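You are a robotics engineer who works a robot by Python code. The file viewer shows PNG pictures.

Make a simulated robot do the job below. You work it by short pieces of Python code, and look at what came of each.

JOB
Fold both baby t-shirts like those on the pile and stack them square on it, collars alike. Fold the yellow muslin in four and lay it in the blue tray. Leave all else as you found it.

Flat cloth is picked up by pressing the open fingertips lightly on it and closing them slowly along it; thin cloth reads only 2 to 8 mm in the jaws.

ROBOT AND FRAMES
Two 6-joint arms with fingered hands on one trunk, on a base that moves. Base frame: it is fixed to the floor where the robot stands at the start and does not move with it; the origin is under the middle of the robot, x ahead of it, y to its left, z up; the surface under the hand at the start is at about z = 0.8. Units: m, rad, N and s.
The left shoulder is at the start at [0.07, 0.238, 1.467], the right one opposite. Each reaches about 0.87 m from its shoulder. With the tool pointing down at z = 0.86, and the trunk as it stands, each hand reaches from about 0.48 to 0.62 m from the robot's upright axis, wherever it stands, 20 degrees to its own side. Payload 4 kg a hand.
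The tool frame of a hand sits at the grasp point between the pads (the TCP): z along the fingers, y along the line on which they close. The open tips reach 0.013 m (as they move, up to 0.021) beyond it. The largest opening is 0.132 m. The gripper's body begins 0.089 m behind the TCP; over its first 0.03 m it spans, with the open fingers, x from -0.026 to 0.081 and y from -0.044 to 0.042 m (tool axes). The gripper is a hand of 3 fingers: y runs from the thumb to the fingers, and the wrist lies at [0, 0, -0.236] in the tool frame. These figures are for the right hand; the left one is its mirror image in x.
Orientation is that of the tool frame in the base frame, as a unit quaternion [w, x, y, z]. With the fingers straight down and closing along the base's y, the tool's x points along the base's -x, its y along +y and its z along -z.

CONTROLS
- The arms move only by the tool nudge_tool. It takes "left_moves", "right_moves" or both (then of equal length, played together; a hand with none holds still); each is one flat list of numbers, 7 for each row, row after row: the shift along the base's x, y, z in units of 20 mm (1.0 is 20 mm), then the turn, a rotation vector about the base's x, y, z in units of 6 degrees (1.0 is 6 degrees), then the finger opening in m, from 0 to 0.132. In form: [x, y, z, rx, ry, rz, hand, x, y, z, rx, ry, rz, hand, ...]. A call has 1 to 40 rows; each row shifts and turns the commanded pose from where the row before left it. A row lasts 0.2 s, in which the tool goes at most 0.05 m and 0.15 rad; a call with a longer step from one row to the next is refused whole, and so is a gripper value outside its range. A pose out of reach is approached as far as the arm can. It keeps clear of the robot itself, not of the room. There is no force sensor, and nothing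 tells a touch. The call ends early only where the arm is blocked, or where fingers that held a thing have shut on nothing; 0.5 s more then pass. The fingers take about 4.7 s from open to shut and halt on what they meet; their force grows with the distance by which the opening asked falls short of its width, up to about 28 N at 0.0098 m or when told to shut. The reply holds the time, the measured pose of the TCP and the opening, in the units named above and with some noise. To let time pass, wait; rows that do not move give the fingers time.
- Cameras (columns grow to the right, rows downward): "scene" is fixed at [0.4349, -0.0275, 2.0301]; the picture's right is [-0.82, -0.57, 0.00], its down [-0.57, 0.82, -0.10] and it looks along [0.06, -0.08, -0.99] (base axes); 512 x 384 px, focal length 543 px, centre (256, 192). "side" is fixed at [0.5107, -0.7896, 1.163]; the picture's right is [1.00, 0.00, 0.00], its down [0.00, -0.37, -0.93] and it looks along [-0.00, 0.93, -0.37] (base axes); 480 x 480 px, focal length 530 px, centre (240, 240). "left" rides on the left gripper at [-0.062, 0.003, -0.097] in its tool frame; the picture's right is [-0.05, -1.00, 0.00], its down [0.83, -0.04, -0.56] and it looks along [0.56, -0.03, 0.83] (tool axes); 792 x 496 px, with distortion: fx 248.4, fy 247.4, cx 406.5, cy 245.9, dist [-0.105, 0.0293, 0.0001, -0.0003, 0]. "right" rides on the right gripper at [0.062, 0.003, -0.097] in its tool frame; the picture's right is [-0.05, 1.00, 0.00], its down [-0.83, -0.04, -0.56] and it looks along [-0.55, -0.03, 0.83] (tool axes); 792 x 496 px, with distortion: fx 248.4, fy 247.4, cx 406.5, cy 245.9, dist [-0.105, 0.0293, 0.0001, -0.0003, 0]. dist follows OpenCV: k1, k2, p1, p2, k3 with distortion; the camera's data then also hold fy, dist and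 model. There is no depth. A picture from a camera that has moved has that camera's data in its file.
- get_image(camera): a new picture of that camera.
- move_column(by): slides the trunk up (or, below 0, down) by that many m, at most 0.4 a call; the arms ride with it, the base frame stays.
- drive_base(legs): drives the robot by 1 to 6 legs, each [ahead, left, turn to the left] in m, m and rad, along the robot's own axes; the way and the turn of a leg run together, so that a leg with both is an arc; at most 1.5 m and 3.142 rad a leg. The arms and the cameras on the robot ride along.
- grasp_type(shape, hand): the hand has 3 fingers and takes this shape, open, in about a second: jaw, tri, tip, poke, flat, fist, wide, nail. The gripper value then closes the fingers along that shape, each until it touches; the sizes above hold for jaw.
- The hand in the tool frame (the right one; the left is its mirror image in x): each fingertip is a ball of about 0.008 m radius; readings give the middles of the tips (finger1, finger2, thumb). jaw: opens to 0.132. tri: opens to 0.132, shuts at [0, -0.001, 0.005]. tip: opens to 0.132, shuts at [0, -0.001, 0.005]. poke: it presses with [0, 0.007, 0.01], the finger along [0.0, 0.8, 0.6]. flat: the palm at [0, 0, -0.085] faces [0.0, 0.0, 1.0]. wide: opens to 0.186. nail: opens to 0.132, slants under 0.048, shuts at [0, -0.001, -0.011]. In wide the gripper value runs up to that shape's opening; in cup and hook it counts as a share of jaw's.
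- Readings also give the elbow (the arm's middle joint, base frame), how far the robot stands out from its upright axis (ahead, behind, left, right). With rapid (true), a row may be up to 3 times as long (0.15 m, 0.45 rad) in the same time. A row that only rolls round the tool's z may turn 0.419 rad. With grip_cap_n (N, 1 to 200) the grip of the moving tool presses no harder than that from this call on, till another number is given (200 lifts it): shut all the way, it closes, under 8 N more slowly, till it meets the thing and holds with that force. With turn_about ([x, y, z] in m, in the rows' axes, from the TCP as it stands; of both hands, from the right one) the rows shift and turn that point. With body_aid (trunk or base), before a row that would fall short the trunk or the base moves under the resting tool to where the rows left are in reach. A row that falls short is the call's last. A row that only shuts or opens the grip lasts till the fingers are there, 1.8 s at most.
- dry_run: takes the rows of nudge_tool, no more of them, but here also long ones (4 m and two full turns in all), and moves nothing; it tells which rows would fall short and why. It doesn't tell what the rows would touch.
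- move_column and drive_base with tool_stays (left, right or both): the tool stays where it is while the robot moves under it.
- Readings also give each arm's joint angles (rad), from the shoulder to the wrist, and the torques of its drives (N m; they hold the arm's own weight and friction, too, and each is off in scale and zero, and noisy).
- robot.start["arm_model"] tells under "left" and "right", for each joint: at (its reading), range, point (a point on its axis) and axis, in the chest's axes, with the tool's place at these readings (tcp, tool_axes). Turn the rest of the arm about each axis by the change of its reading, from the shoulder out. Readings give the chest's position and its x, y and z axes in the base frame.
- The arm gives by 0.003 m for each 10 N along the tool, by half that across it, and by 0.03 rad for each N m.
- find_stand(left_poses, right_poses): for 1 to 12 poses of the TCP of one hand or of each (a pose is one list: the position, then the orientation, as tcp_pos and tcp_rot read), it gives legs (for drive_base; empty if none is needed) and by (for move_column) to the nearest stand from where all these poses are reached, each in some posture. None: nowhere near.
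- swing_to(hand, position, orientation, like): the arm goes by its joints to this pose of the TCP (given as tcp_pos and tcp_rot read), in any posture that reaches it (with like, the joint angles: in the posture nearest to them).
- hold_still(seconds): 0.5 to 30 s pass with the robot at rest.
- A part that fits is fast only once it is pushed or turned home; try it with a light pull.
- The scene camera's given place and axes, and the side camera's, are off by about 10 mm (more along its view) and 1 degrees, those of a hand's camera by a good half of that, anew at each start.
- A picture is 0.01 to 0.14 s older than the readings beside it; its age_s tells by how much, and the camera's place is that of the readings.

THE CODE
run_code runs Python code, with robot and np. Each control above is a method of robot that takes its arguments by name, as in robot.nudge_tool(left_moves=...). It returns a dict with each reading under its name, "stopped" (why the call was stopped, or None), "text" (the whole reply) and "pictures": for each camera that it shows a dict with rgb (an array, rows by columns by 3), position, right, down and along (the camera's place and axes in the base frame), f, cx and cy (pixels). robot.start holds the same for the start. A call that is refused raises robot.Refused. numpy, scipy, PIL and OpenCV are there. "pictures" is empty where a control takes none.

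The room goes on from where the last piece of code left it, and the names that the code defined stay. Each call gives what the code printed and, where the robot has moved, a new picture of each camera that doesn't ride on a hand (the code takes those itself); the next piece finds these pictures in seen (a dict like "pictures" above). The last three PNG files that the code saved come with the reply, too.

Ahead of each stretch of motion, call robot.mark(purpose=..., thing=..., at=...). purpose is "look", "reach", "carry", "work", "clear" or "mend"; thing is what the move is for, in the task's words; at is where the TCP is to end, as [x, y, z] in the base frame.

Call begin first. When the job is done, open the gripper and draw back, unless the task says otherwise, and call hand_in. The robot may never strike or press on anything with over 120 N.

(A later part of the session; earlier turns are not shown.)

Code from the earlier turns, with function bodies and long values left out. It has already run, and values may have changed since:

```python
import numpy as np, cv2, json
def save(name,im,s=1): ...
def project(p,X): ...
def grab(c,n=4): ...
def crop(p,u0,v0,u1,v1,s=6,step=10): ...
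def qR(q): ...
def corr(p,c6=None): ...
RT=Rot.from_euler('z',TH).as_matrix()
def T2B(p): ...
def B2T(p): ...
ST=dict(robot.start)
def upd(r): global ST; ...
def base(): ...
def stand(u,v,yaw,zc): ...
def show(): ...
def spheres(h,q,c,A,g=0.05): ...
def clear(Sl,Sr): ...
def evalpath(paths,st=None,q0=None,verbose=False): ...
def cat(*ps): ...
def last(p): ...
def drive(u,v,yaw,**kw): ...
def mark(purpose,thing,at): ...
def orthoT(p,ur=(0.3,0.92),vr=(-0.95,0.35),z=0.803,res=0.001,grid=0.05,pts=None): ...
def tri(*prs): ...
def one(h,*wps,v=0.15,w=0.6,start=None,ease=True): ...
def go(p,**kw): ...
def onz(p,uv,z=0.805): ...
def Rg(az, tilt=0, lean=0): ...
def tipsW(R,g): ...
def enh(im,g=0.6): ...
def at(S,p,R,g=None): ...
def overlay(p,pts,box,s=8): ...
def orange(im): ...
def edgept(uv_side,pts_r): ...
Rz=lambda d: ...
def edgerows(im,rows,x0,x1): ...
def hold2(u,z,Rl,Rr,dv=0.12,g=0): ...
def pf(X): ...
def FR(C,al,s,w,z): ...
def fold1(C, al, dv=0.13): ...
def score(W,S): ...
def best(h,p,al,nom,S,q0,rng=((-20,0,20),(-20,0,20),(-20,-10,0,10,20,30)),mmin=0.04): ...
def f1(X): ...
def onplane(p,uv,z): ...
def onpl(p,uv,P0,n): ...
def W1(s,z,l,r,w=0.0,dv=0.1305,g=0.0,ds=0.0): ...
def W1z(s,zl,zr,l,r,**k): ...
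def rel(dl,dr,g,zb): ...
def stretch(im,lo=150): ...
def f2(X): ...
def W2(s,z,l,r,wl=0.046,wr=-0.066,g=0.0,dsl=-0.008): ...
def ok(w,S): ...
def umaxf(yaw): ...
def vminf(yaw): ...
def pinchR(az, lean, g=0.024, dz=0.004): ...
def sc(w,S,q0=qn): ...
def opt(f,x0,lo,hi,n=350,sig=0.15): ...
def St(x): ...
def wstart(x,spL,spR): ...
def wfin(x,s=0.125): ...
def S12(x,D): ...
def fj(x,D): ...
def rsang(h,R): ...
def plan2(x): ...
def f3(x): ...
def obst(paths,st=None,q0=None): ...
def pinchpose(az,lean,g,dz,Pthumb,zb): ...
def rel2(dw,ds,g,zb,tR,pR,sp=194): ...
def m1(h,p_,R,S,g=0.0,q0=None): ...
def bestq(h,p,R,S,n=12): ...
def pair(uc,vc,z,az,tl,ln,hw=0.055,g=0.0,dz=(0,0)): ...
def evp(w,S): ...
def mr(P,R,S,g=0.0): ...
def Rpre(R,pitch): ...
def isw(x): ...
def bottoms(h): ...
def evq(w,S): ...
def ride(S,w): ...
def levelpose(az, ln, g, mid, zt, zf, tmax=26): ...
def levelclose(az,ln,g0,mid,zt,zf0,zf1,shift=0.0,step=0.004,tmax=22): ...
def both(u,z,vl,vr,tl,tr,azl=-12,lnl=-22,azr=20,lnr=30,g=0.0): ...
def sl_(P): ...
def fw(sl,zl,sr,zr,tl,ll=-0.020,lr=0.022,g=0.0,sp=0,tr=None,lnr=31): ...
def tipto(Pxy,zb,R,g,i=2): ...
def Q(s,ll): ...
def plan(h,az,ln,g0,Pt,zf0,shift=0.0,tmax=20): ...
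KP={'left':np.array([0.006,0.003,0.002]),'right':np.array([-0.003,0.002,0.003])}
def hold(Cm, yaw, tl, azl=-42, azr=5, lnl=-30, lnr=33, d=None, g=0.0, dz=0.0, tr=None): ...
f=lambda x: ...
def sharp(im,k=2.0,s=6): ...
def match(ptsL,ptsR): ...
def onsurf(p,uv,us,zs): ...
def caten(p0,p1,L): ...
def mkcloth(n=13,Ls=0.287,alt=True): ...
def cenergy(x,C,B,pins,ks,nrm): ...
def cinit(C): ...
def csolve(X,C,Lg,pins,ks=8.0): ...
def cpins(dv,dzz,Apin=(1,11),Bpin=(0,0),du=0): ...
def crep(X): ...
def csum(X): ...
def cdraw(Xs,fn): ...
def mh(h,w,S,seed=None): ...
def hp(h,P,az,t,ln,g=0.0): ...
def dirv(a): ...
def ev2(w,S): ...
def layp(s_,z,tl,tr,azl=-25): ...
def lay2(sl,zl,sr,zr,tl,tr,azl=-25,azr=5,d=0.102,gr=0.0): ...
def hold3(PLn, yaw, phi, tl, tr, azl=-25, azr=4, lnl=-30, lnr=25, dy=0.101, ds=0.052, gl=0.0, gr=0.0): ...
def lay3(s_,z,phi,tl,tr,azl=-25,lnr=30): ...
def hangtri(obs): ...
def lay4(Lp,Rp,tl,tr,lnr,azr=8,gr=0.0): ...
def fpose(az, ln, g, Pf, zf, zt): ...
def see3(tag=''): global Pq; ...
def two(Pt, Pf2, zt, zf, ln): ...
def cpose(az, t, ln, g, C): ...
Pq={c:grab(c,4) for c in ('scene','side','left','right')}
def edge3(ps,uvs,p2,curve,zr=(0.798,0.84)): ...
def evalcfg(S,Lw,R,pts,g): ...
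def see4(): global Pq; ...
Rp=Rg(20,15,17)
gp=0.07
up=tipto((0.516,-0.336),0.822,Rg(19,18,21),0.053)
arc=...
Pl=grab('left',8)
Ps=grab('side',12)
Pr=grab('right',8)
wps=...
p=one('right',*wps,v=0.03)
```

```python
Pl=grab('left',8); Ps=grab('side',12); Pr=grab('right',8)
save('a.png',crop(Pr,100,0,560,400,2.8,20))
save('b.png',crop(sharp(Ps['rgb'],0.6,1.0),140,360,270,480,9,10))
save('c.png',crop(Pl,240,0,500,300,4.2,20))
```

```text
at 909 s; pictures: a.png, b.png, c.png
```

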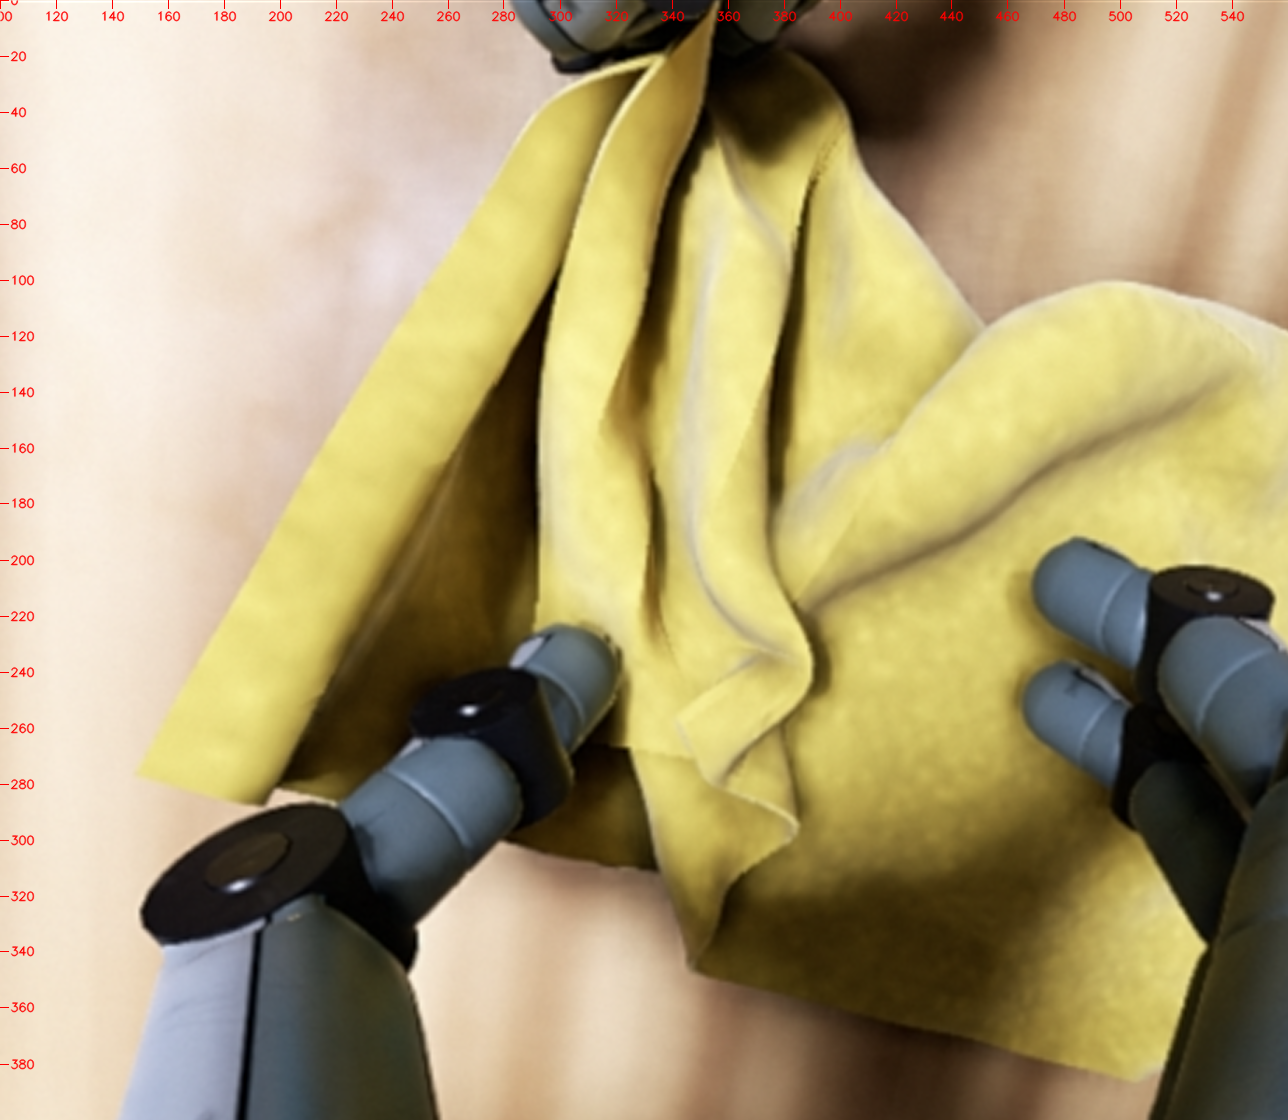

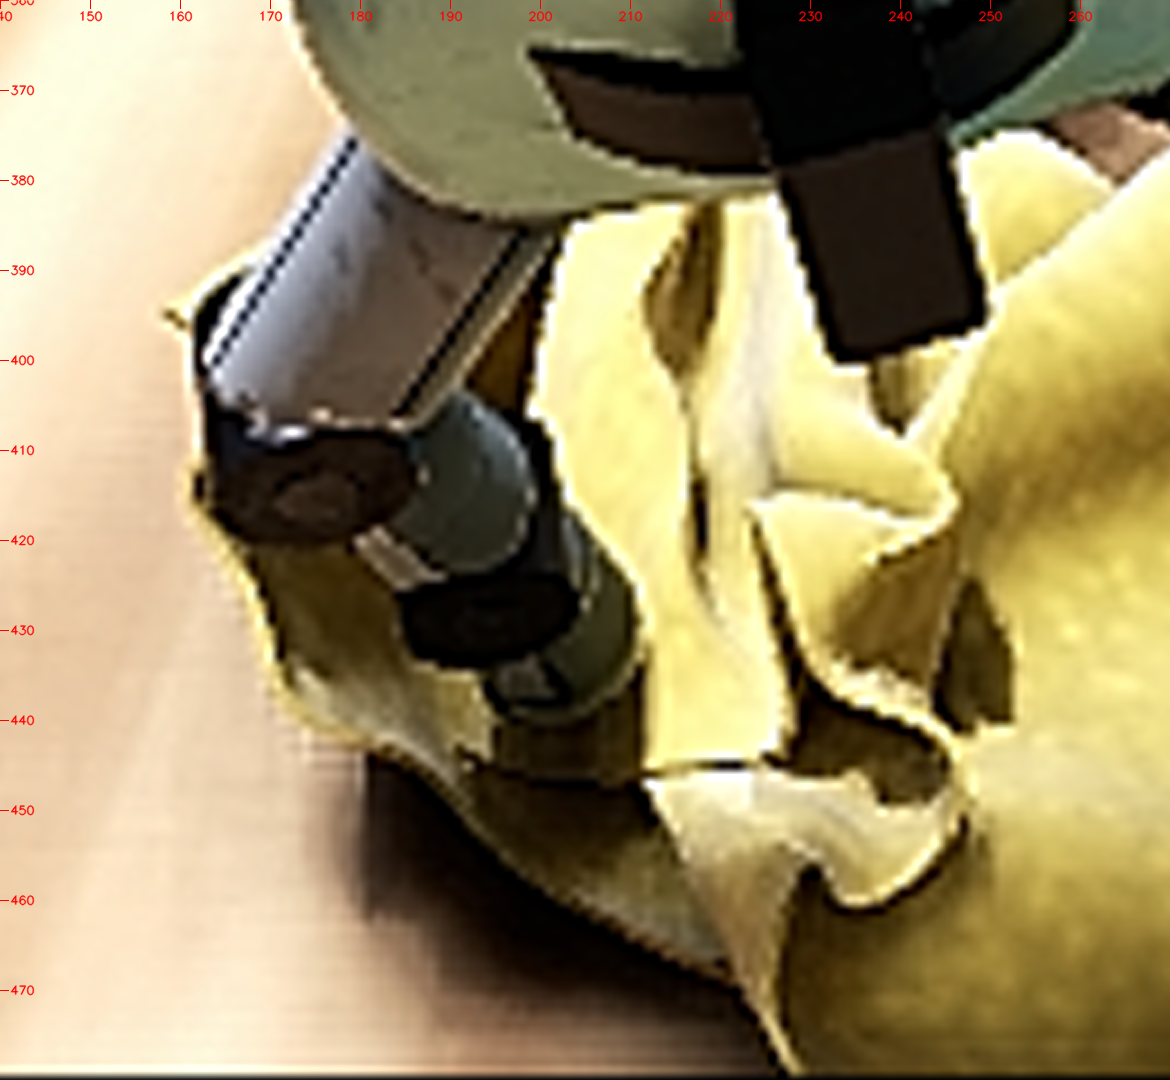

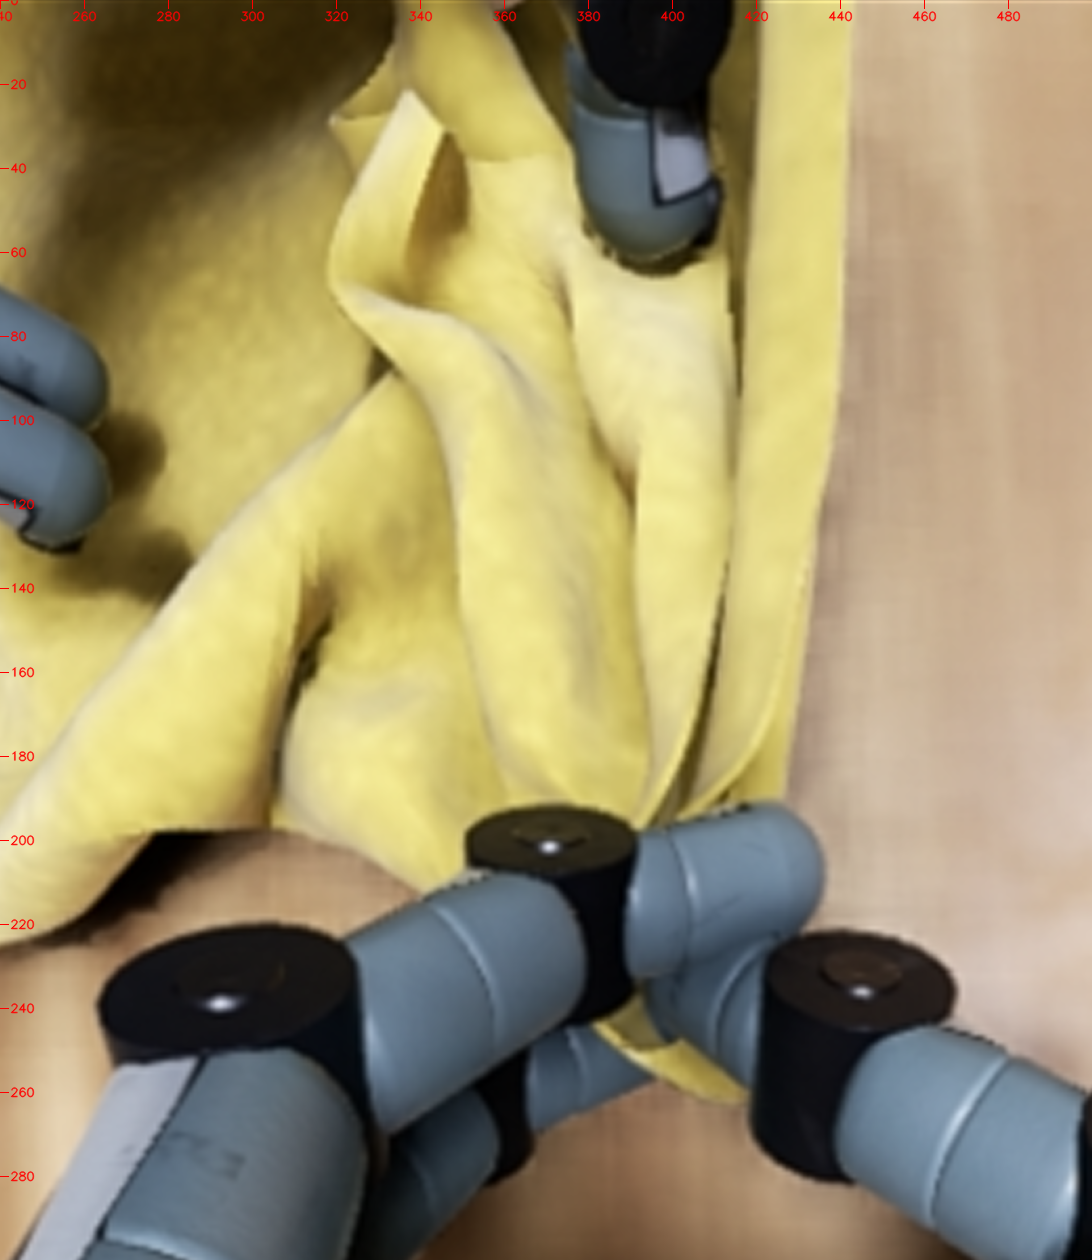

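```python
R1=Rg(20,13,19)
wps=[tipto((0.516,-0.333),0.815,R1,gp),tipto((0.535,-0.335),0.852,R1,0.06),tipto((0.575,-0.345),0.862,Rg(15,12,17),0.045)]
p=one('right',*wps,v=0.07,w=0.4); print(evalpath(p)[0])
mark('mend','yellow muslin',wps[-1][0])
go(p); upd(robot.hold_still(seconds=0.6))
Pq={c:grab(c,6) for c in ('scene','side','left','right')}
save('a.png',np.vstack([crop(Pq['left'],200,0,520,220,3.4,20),crop(Pq['right'],160,80,480,320,3.4,20)]))
save('b.png',crop(sharp(Pq['side']['rgb'],0.6,1.0),110,350,300,480,6.5,10))
save('c.png',orthoT(Pq['scene'],(0.42,0.80),(-0.47,-0.14),0.805,0.0005))
```

```text
{'err': np.float64(0.0002), 'marL': np.float64(1.0), 'marR': np.float64(0.11), 'dq': np.float64(0.05), 'arms': np.float64(0.046), 'wall': np.float64(0.224), 'table': np.float64(0.064)}
rows 8 {'err': np.float64(0.0002), 'marL': np.float64(1.0), 'marR': np.float64(0.11), 'dq': np.float64(0.05), 'arms': np.float64(0.046), 'wall': np.float64(0.224), 'table': np.float64(0.064)}
at 911 s; pictures: scene, side, a.png, b.png, c.png
```

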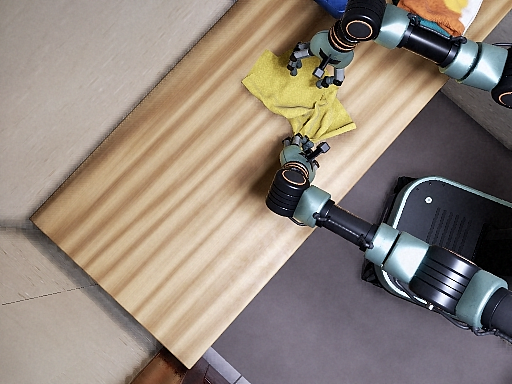

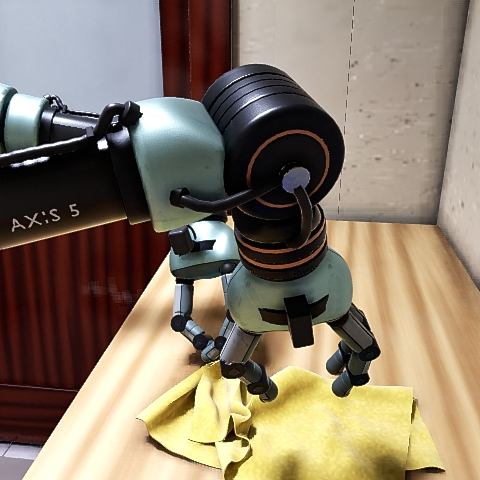

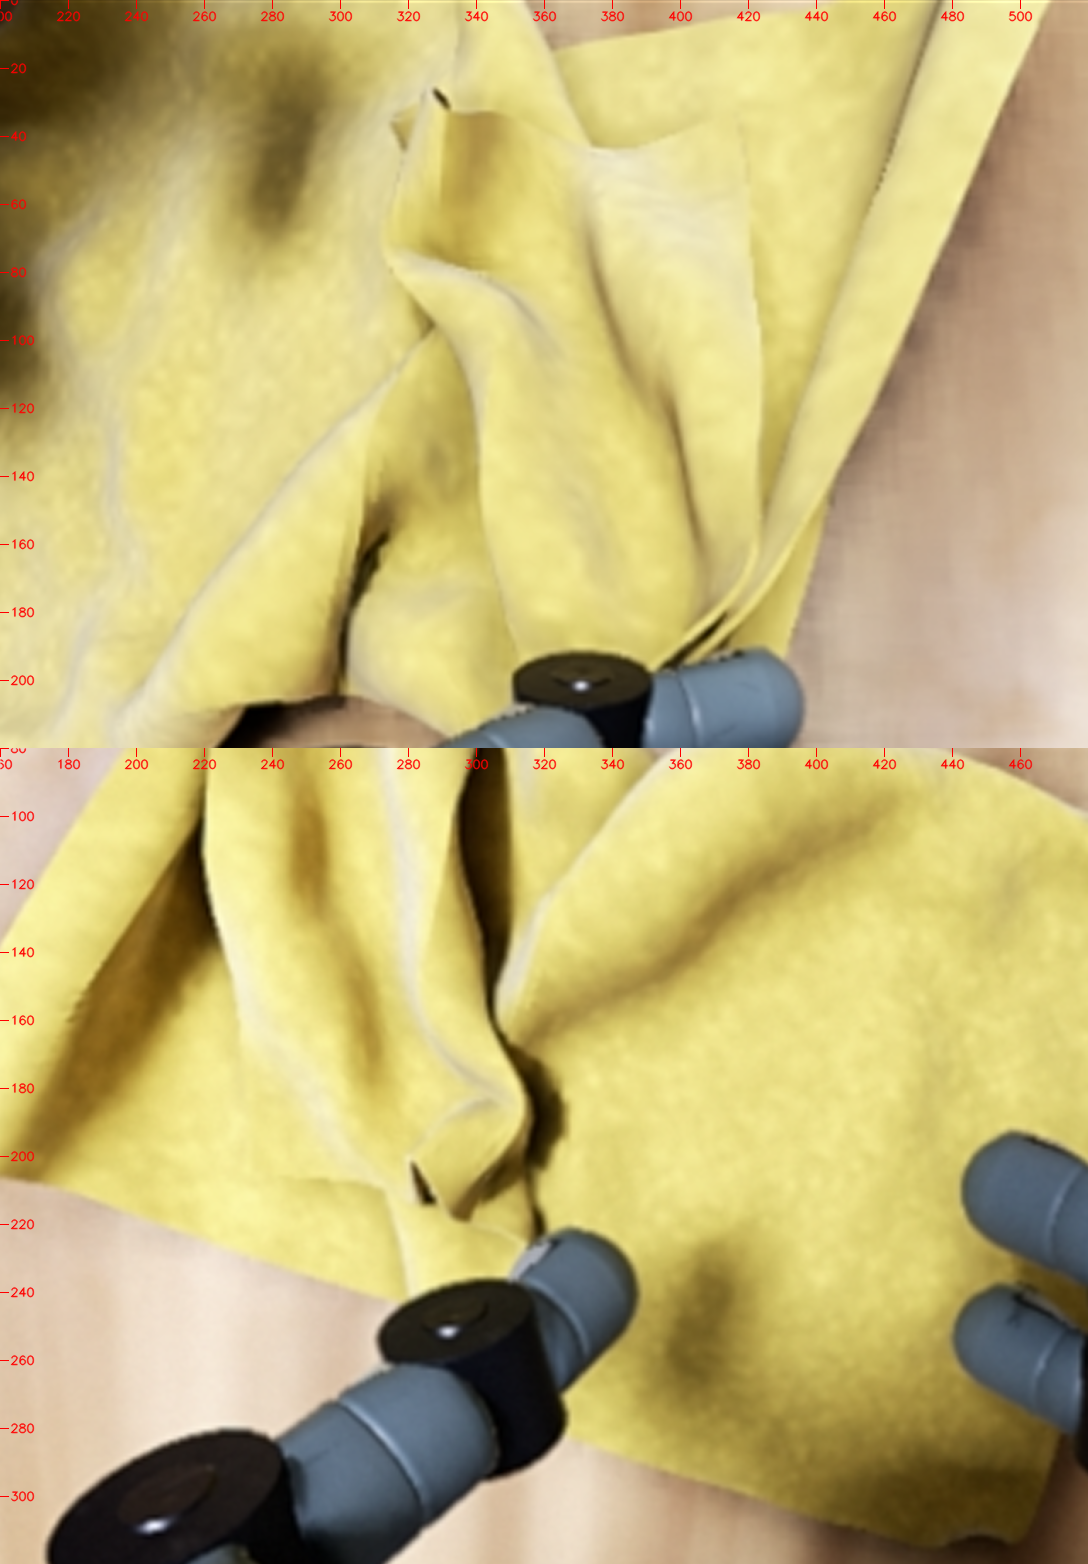

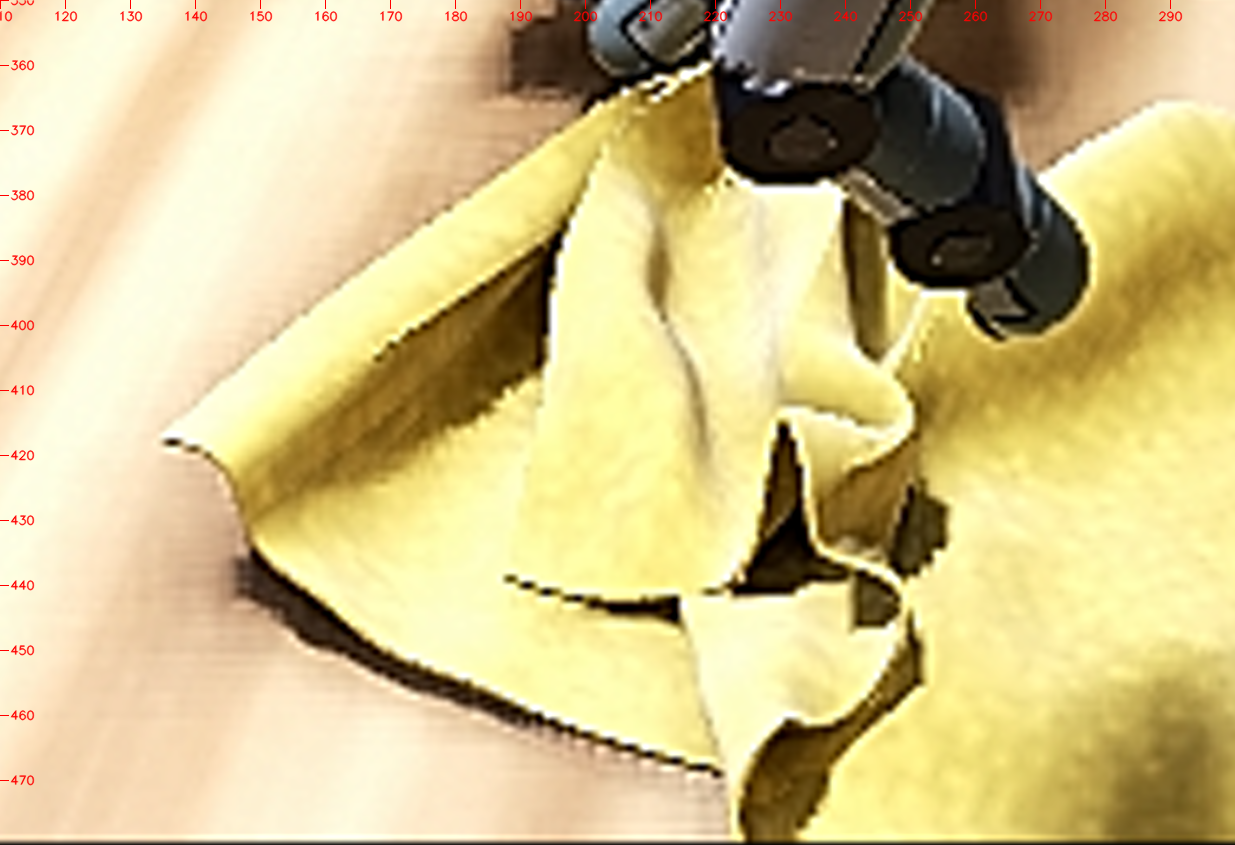

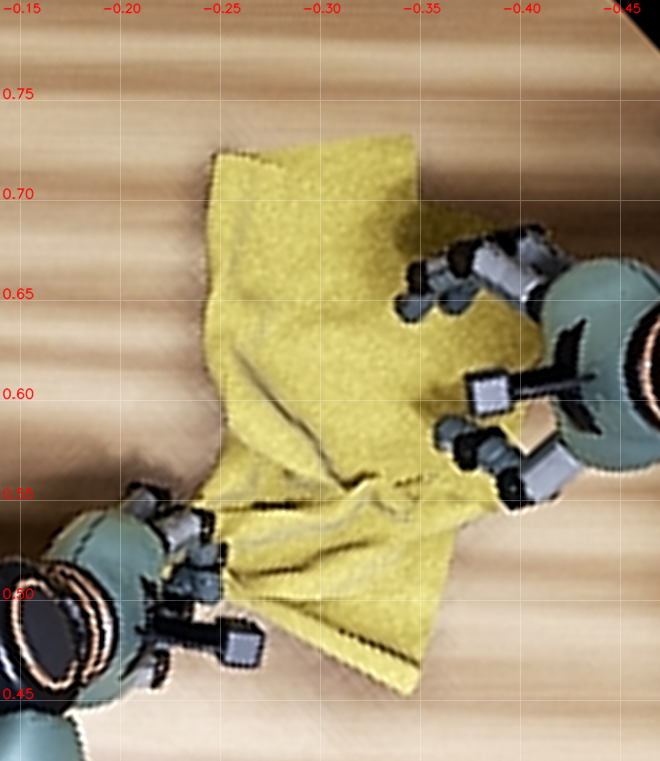

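```python
L_,R_,S_=Pq['left'],Pq['right'],Pq['side']
print('A corner',tri((L_,(417,32)),(R_,(232,205)),(S_,(188,439))))
Pr=Pq['right']; save('c.png',crop(Pr,60,0,330,260,4,20))
print('B corner',onz(S_,(135,418),0.82),onz(S_,(135,418),0.83))
print(np.round(base()[0],4))
```

```text
A corner (array([ 0.5023, -0.3415,  0.8076]), array([0.0005, 0.001 , 0.0006]))
B corner [ 0.4508 -0.3346  0.82  ] [ 0.455  -0.3459  0.83  ]
[-0.0557 -0.4262  1.3194]
at 911 s; pictures: c.png
```

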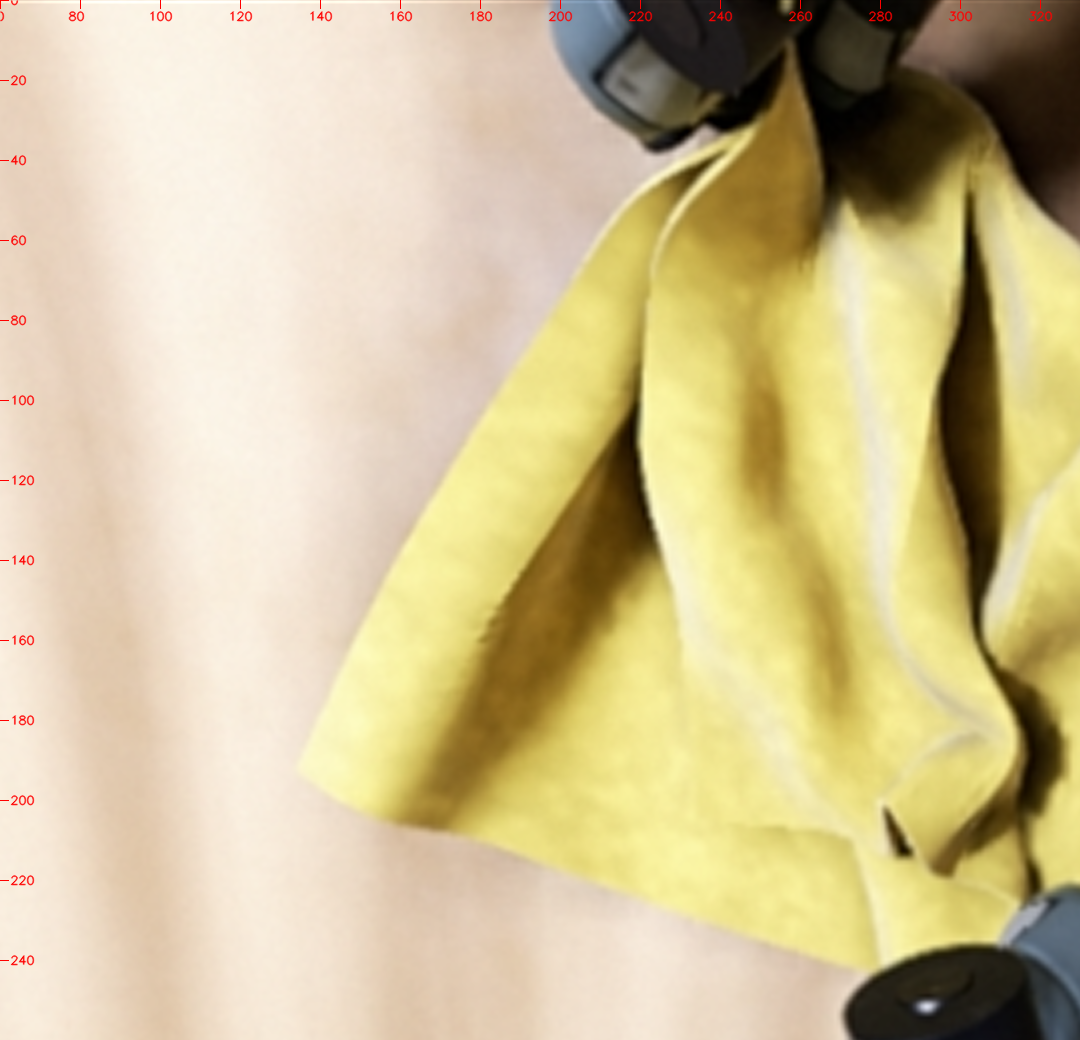

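```python
print('B corner',tri((Pq['right'],(134,192)),(Pq['side'],(135,418))))
mark('mend','yellow muslin',[0.476,-0.212,0.82])
r=drive(-0.098,-0.412,20.2); print(r['stopped']); show()
def see5():
    global Pq
    Pq={c:grab(c,6) for c in ('scene','side','left','right')}
    save('a.png',np.vstack([crop(Pq['left'],200,0,520,220,3.4,20),crop(Pq['right'],140,20,460,300,3.4,20)]))
    save('b.png',crop(sharp(Pq['side']['rgb'],0.6,1.0),100,340,290,480,6.5,10))
    save('c.png',orthoT(Pq['scene'],(0.40,0.78),(-0.47,-0.14),0.805,0.0005))
    print(bottoms('right'),ST['right_gripper_width'])
see5()
```

```text
B corner (array([ 0.4518, -0.3377,  0.8229]), array([0.0002, 0.0002]))
None
t 912.8 chest [-0.096 -0.411  1.32 ] yaw 20.3 travel [-0.765, 0.175] out [0.71, 0.26, 0.3, 0.3]
left [ 0.4711 -0.2136  0.8252] err [0. 0. 0.] rot err 0.000 w 0.0 tips [[-0.012, -0.0056, 0.0005], [0.0121, 0.0093, 0.0049], [-0.0002, -0.0019, 0.0014]] 
   q [0.737, -0.188, 0.0, 0.635, 0.494, -1.34, -0.539] tau [15.4, -3.51, -0.06, 4.04, 0.76, 0.0, -0.02]
right [ 0.565  -0.3241  0.8813] err [0. 0. 0.] rot err 0.000 w 0.0441 tips [[0.012, 0.0308, 0.0063], [-0.0119, 0.0304, 0.0053], [-0.0005, -0.0311, 0.004]] 
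   q [0.616, -0.056, 0.0, 1.134, 0.222, -1.501, 0.161] tau [16.06, -0.65, -0.31, 6.36, 0.28, 0.28, 0.03]
[[ 0.5924 -0.3049  0.8771]
 [ 0.5978 -0.3273  0.8709]
 [ 0.5358 -0.3293  0.8632]] 0.0441
at 913 s; pictures: scene, side, a.png, b.png, c.png
```

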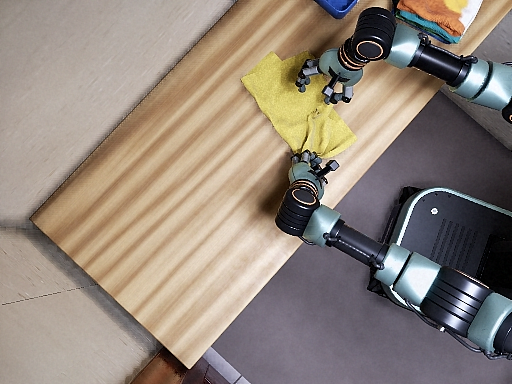

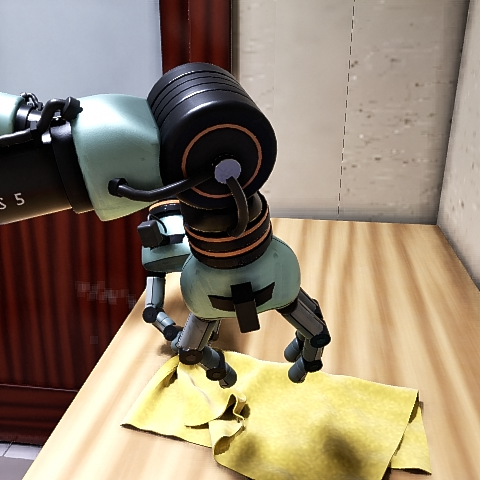

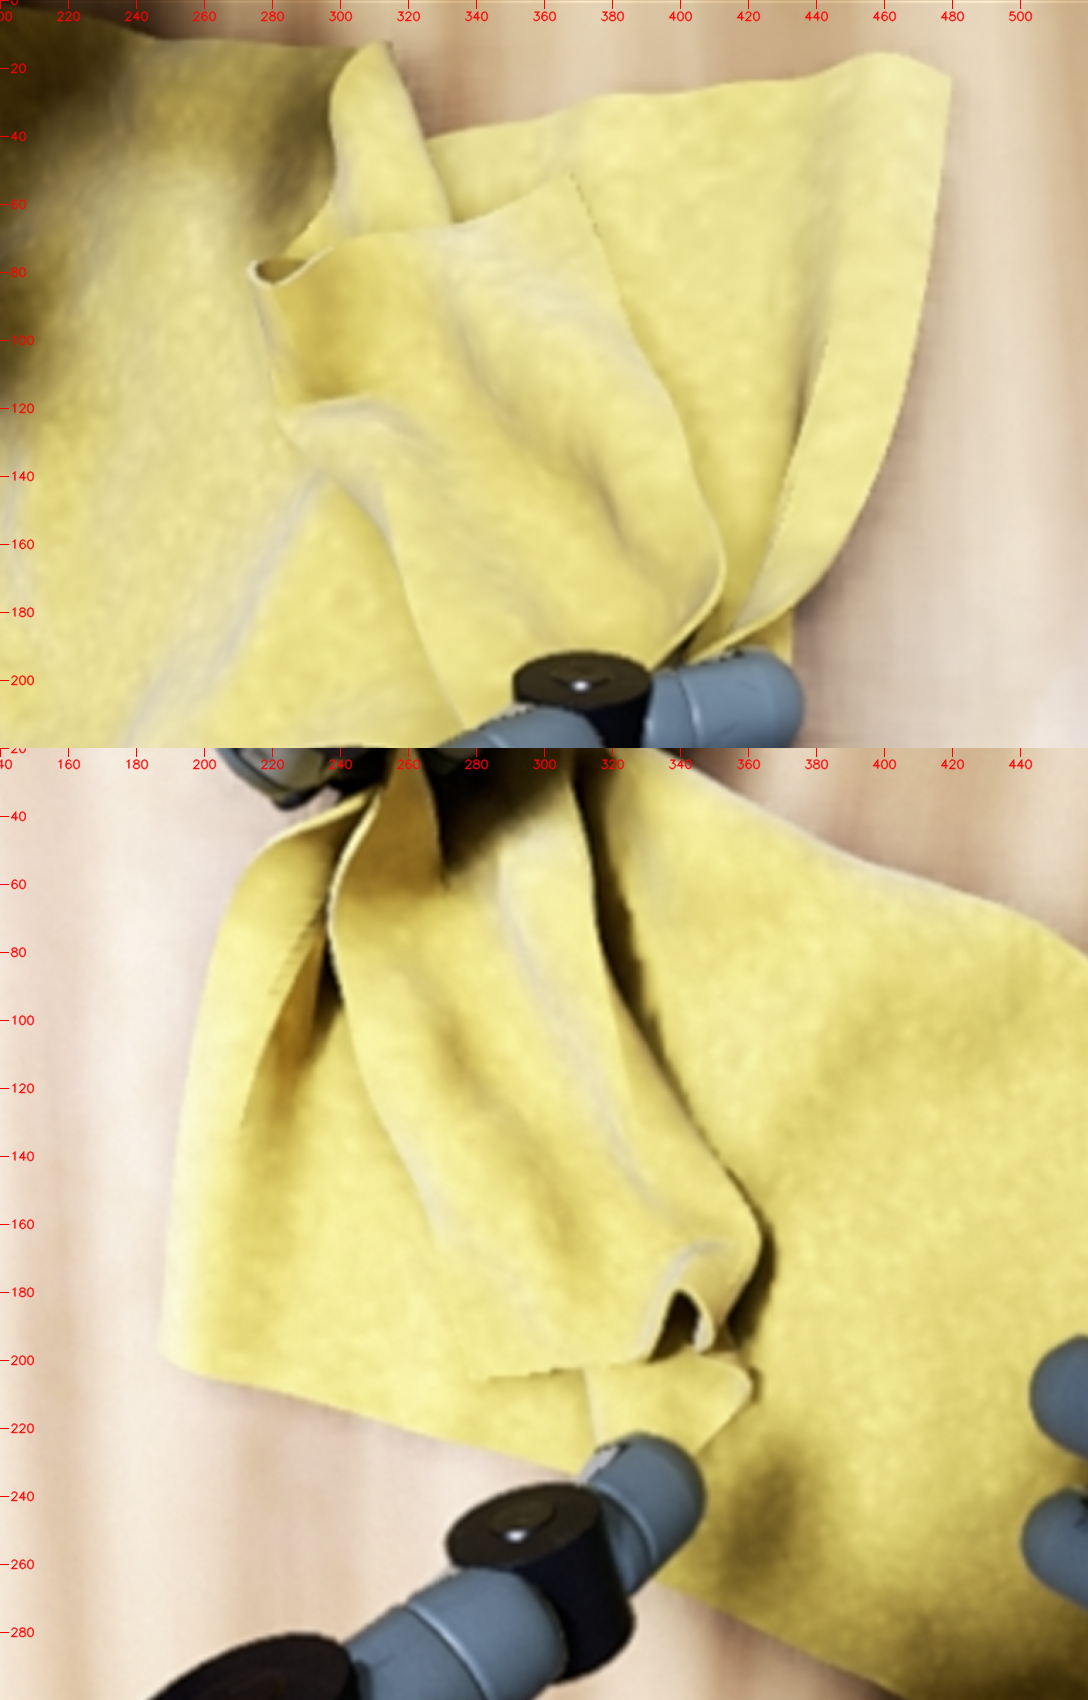

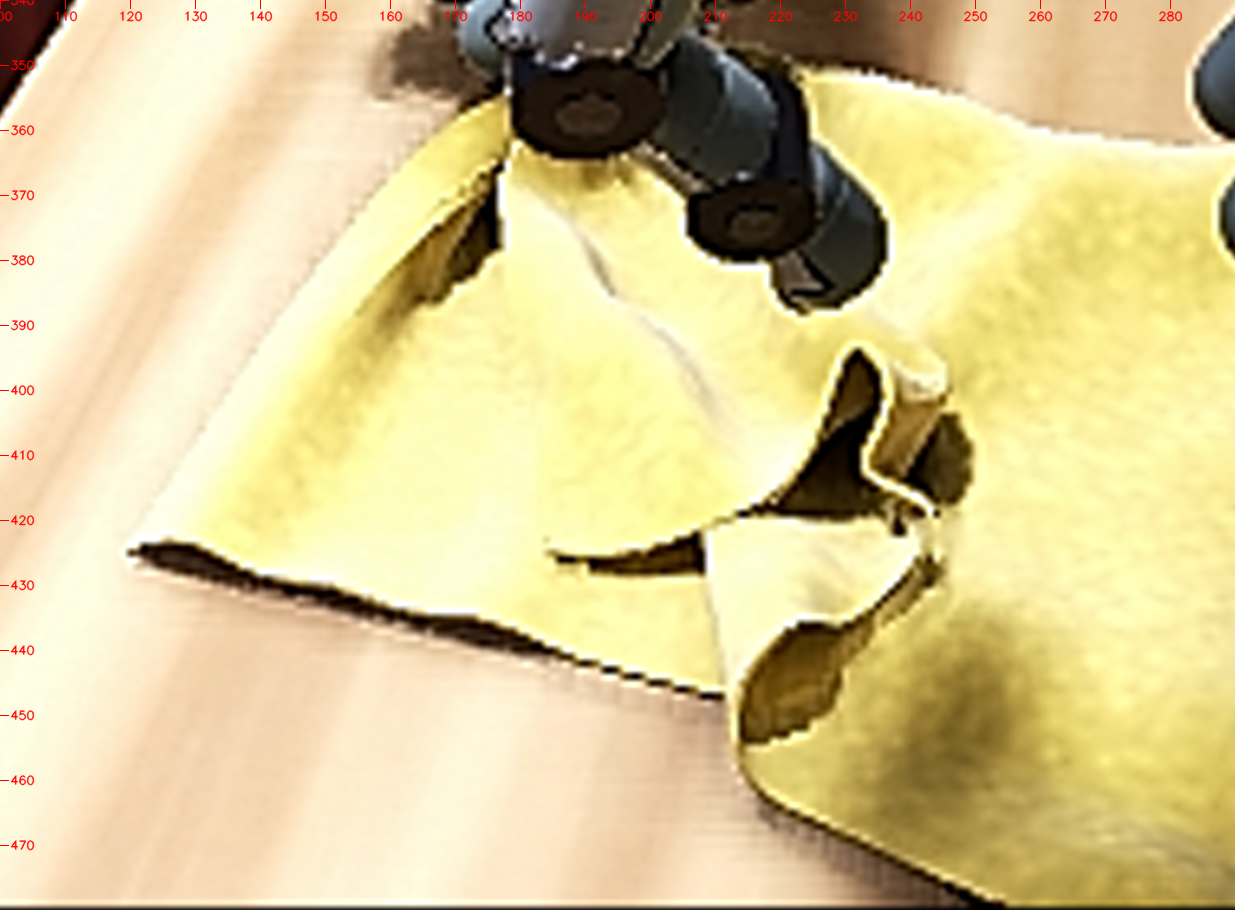

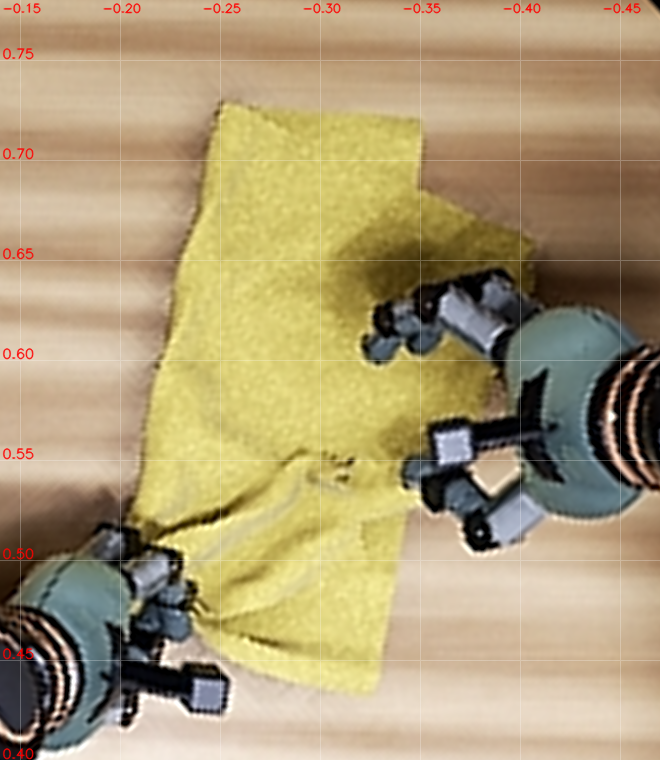

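```python
L_,R_,S_=Pq['left'],Pq['right'],Pq['side']
print('A corner',tri((L_,(368,52)),(R_,(279,206)),(S_,(184,425))))
print('B corner',tri((L_,(480,23)),(R_,(188,198)),(S_,(120,425))))
print('A ridge top',tri((L_,(277,80)),(R_,(340,180)),(S_,(232,394))))
print('A valley',tri((L_,(310,70)),(R_,(328,201)),(S_,(218,417))))
for uv in [(474,70),(466,120),(452,155)]: print('B hem',f(onz(L_,uv,0.804)))
for uv in [(150,431),(180,439),(210,447)]: print('B side',f(onz(S_,uv,0.803)))
S=base(); qL=np.array(ST['left_joint angles']); SL=spheres('left',qL,*S,0.0); q0=np.array(ST['right_joint angles'])
for az in (-5,10,25):
  for t in (0,6):
    row=[]
    for ln in (8,15,22,30):
        R=Rg(az,t,ln); r=[]
        for Pt,g in (((0.438,-0.318),0.035),((0.47,-0.315),0.0)):
            w=tipto(Pt,0.803,R,g); m,q=mh('right',w,S,q0); r.append((m,clear(SL,spheres('right',q,*S,g))[0]))
        row.append(np.round(np.array(r).min(0),3).tolist())
    print(az,t,row)
```

```text
A corner (array([ 0.4956, -0.3235,  0.8067]), array([0.0005, 0.0005, 0.0007]))
B corner (array([ 0.4319, -0.3258,  0.802 ]), array([0.0002, 0.0004, 0.0003]))
A ridge top (array([ 0.5387, -0.3012,  0.8313]), array([0.0008, 0.0007, 0.0007]))
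A valley (array([ 0.5291, -0.3161,  0.8146]), array([0.0012, 0.001 , 0.0021]))
B hem (0.438, -0.298)
B hem (0.444, -0.271)
B hem (0.453, -0.254)
B side (0.463, -0.331)
B side (0.494, -0.338)
B side (0.524, -0.345)
-5 0 [[-0.021, 0.024], [0.011, 0.035], [0.052, 0.048], [0.102, 0.063]]
-5 6 [[-0.09, 0.018], [-0.051, 0.03], [-0.006, 0.044], [0.049, 0.06]]
10 0 [[-0.007, 0.013], [0.039, 0.026], [0.09, 0.04], [0.147, 0.056]]
10 6 [[-0.068, 0.011], [-0.014, 0.025], [0.043, 0.04], [0.108, 0.058]]
25 0 [[0.0, 0.006], [0.059, 0.019], [0.118, 0.033], [0.183, 0.043]]
25 6 [[-0.05, 0.01], [0.016, 0.022], [0.08, 0.037], [0.151, 0.045]]
at 913 s; pictures: none, as the robot has not moved
```

```python
R_l=RT.T@qR(ST['left_tcp_rot']); PLn=B2T(ST['left_tcp_pos'])+R_l@KP['left']; print(np.round(PLn,4))
res=[]
for v,yaw in [(-0.412,20.2),(-0.412,14),(-0.46,20.2),(-0.50,25),(-0.55,30),(-0.58,35),(-0.58,28),(-0.37,14),(-0.33,8),(-0.50,18)]:
  for zc in (1.32,1.36):
    S_=stand(-0.098,v,yaw,zc)
    for azl,tl,lnl in ((-17,20,-30),(-17,20,-40),(-17,28,-38),(-5,28,-38)):
        mL,qL_=mh('left',hp('left',PLn,azl,tl,lnl),S_,qL); SL=spheres('left',qL_,*S_,0.0); r=[]
        for Pt,g in (((0.440,-0.305),0.035),((0.472,-0.308),0.0)):
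            w=tipto(Pt,0.803,Rg(0,4,8),g); m,q=mh('right',w,S_,q0); r.append((m,clear(SL,spheres('right',q,*S_,g))[0]))
        r=np.array(r).min(0); res.append((round(min(mL,r[0],r[1]*5),3),v,yaw,zc,azl,tl,lnl,round(mL,2),round(float(r[0]),2),round(float(r[1]),3)))
res.sort(key=lambda x:-x[0])
for r in res[:14]: print(r)
print([r for r in res if r[1:4]==(-0.412,20.2,1.32)])
```

```text
[ 0.4758 -0.2101  0.8214]
(np.float64(-0.049), -0.412, 20.2, 1.36, -5, 28, -38, 0.09, -0.05, 0.014)
(np.float64(-0.073), -0.412, 20.2, 1.32, -17, 20, -30, 0.1, -0.07, 0.005)
(np.float64(-0.073), -0.412, 20.2, 1.32, -17, 28, -38, 0.14, -0.07, 0.022)
(np.float64(-0.073), -0.412, 20.2, 1.32, -5, 28, -38, 0.05, -0.07, 0.014)
(np.float64(-0.074), -0.5, 25, 1.32, -5, 28, -38, 0.14, -0.07, 0.014)
(np.float64(-0.078), -0.46, 20.2, 1.36, -5, 28, -38, 0.19, -0.08, 0.014)
(np.float64(-0.08), -0.37, 14, 1.36, -17, 20, -30, 0.11, -0.08, 0.005)
(np.float64(-0.08), -0.37, 14, 1.36, -17, 28, -38, 0.14, -0.08, 0.022)
(np.float64(-0.08), -0.37, 14, 1.36, -5, 28, -38, 0.06, -0.08, 0.014)
(np.float64(-0.092), -0.5, 18, 1.36, -5, 28, -38, 0.18, -0.09, 0.014)
(np.float64(-0.102), -0.33, 8, 1.36, -17, 20, -30, 0.09, -0.1, 0.005)
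(np.float64(-0.102), -0.33, 8, 1.36, -17, 20, -40, 0.18, -0.1, 0.021)
(np.float64(-0.102), -0.33, 8, 1.36, -17, 28, -38, 0.12, -0.1, 0.022)
(np.float64(-0.102), -0.33, 8, 1.36, -5, 28, -38, 0.04, -0.1, 0.014)
[(np.float64(-0.073), -0.412, 20.2, 1.32, -17, 20, -30, 0.1, -0.07, 0.005), (np.float64(-0.073), -0.412, 20.2, 1.32, -17, 28, -38, 0.14, -0.07, 0.022), (np.float64(-0.073), -0.412, 20.2, 1.32, -5, 28, -38, 0.05, -0.07, 0.014), (-0.366, -0.412, 20.2, 1.32, -17, 20, -40, -0.37, -0.07, 0.024)]
at 913 s; pictures: none, as the robot has not moved
```

```python
Rd=Rg(12,22,20); gd=0.044
wps=[tipto((0.570,-0.292),0.838,Rd,gd),tipto((0.574,-0.288),0.815,Rd,gd),tipto((0.574,-0.288),0.8005,Rd,gd)]
w_end=tipto((0.619,-0.281),0.8005,Rg(12,27,22),gd)
print([round(mh('right',w,base(),q0)[0],2) for w in wps+[w_end]])
p=cat(one('right',*wps,v=0.07,w=0.4),{'right':[wps[-1]]}); p=cat(p,one('right',w_end,v=0.04,start=last(p)))
mark('mend','yellow muslin',w_end[0])
go(p); upd(robot.hold_still(seconds=0.5)); see5()
```

```text
[0.16, 0.17, 0.18, 0.11]
rows 16 {'err': np.float64(0.0001), 'marL': np.float64(1.0), 'marR': np.float64(0.17), 'dq': np.float64(0.08), 'arms': np.float64(0.083), 'wall': np.float64(0.189), 'table': np.float64(0.063)}
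[[ 0.6735 -0.2679  0.8323]
 [ 0.6788 -0.2895  0.8242]
 [ 0.6191 -0.2794  0.8038]] 0.0443
at 917 s; pictures: scene, side, a.png, b.png, c.png
```

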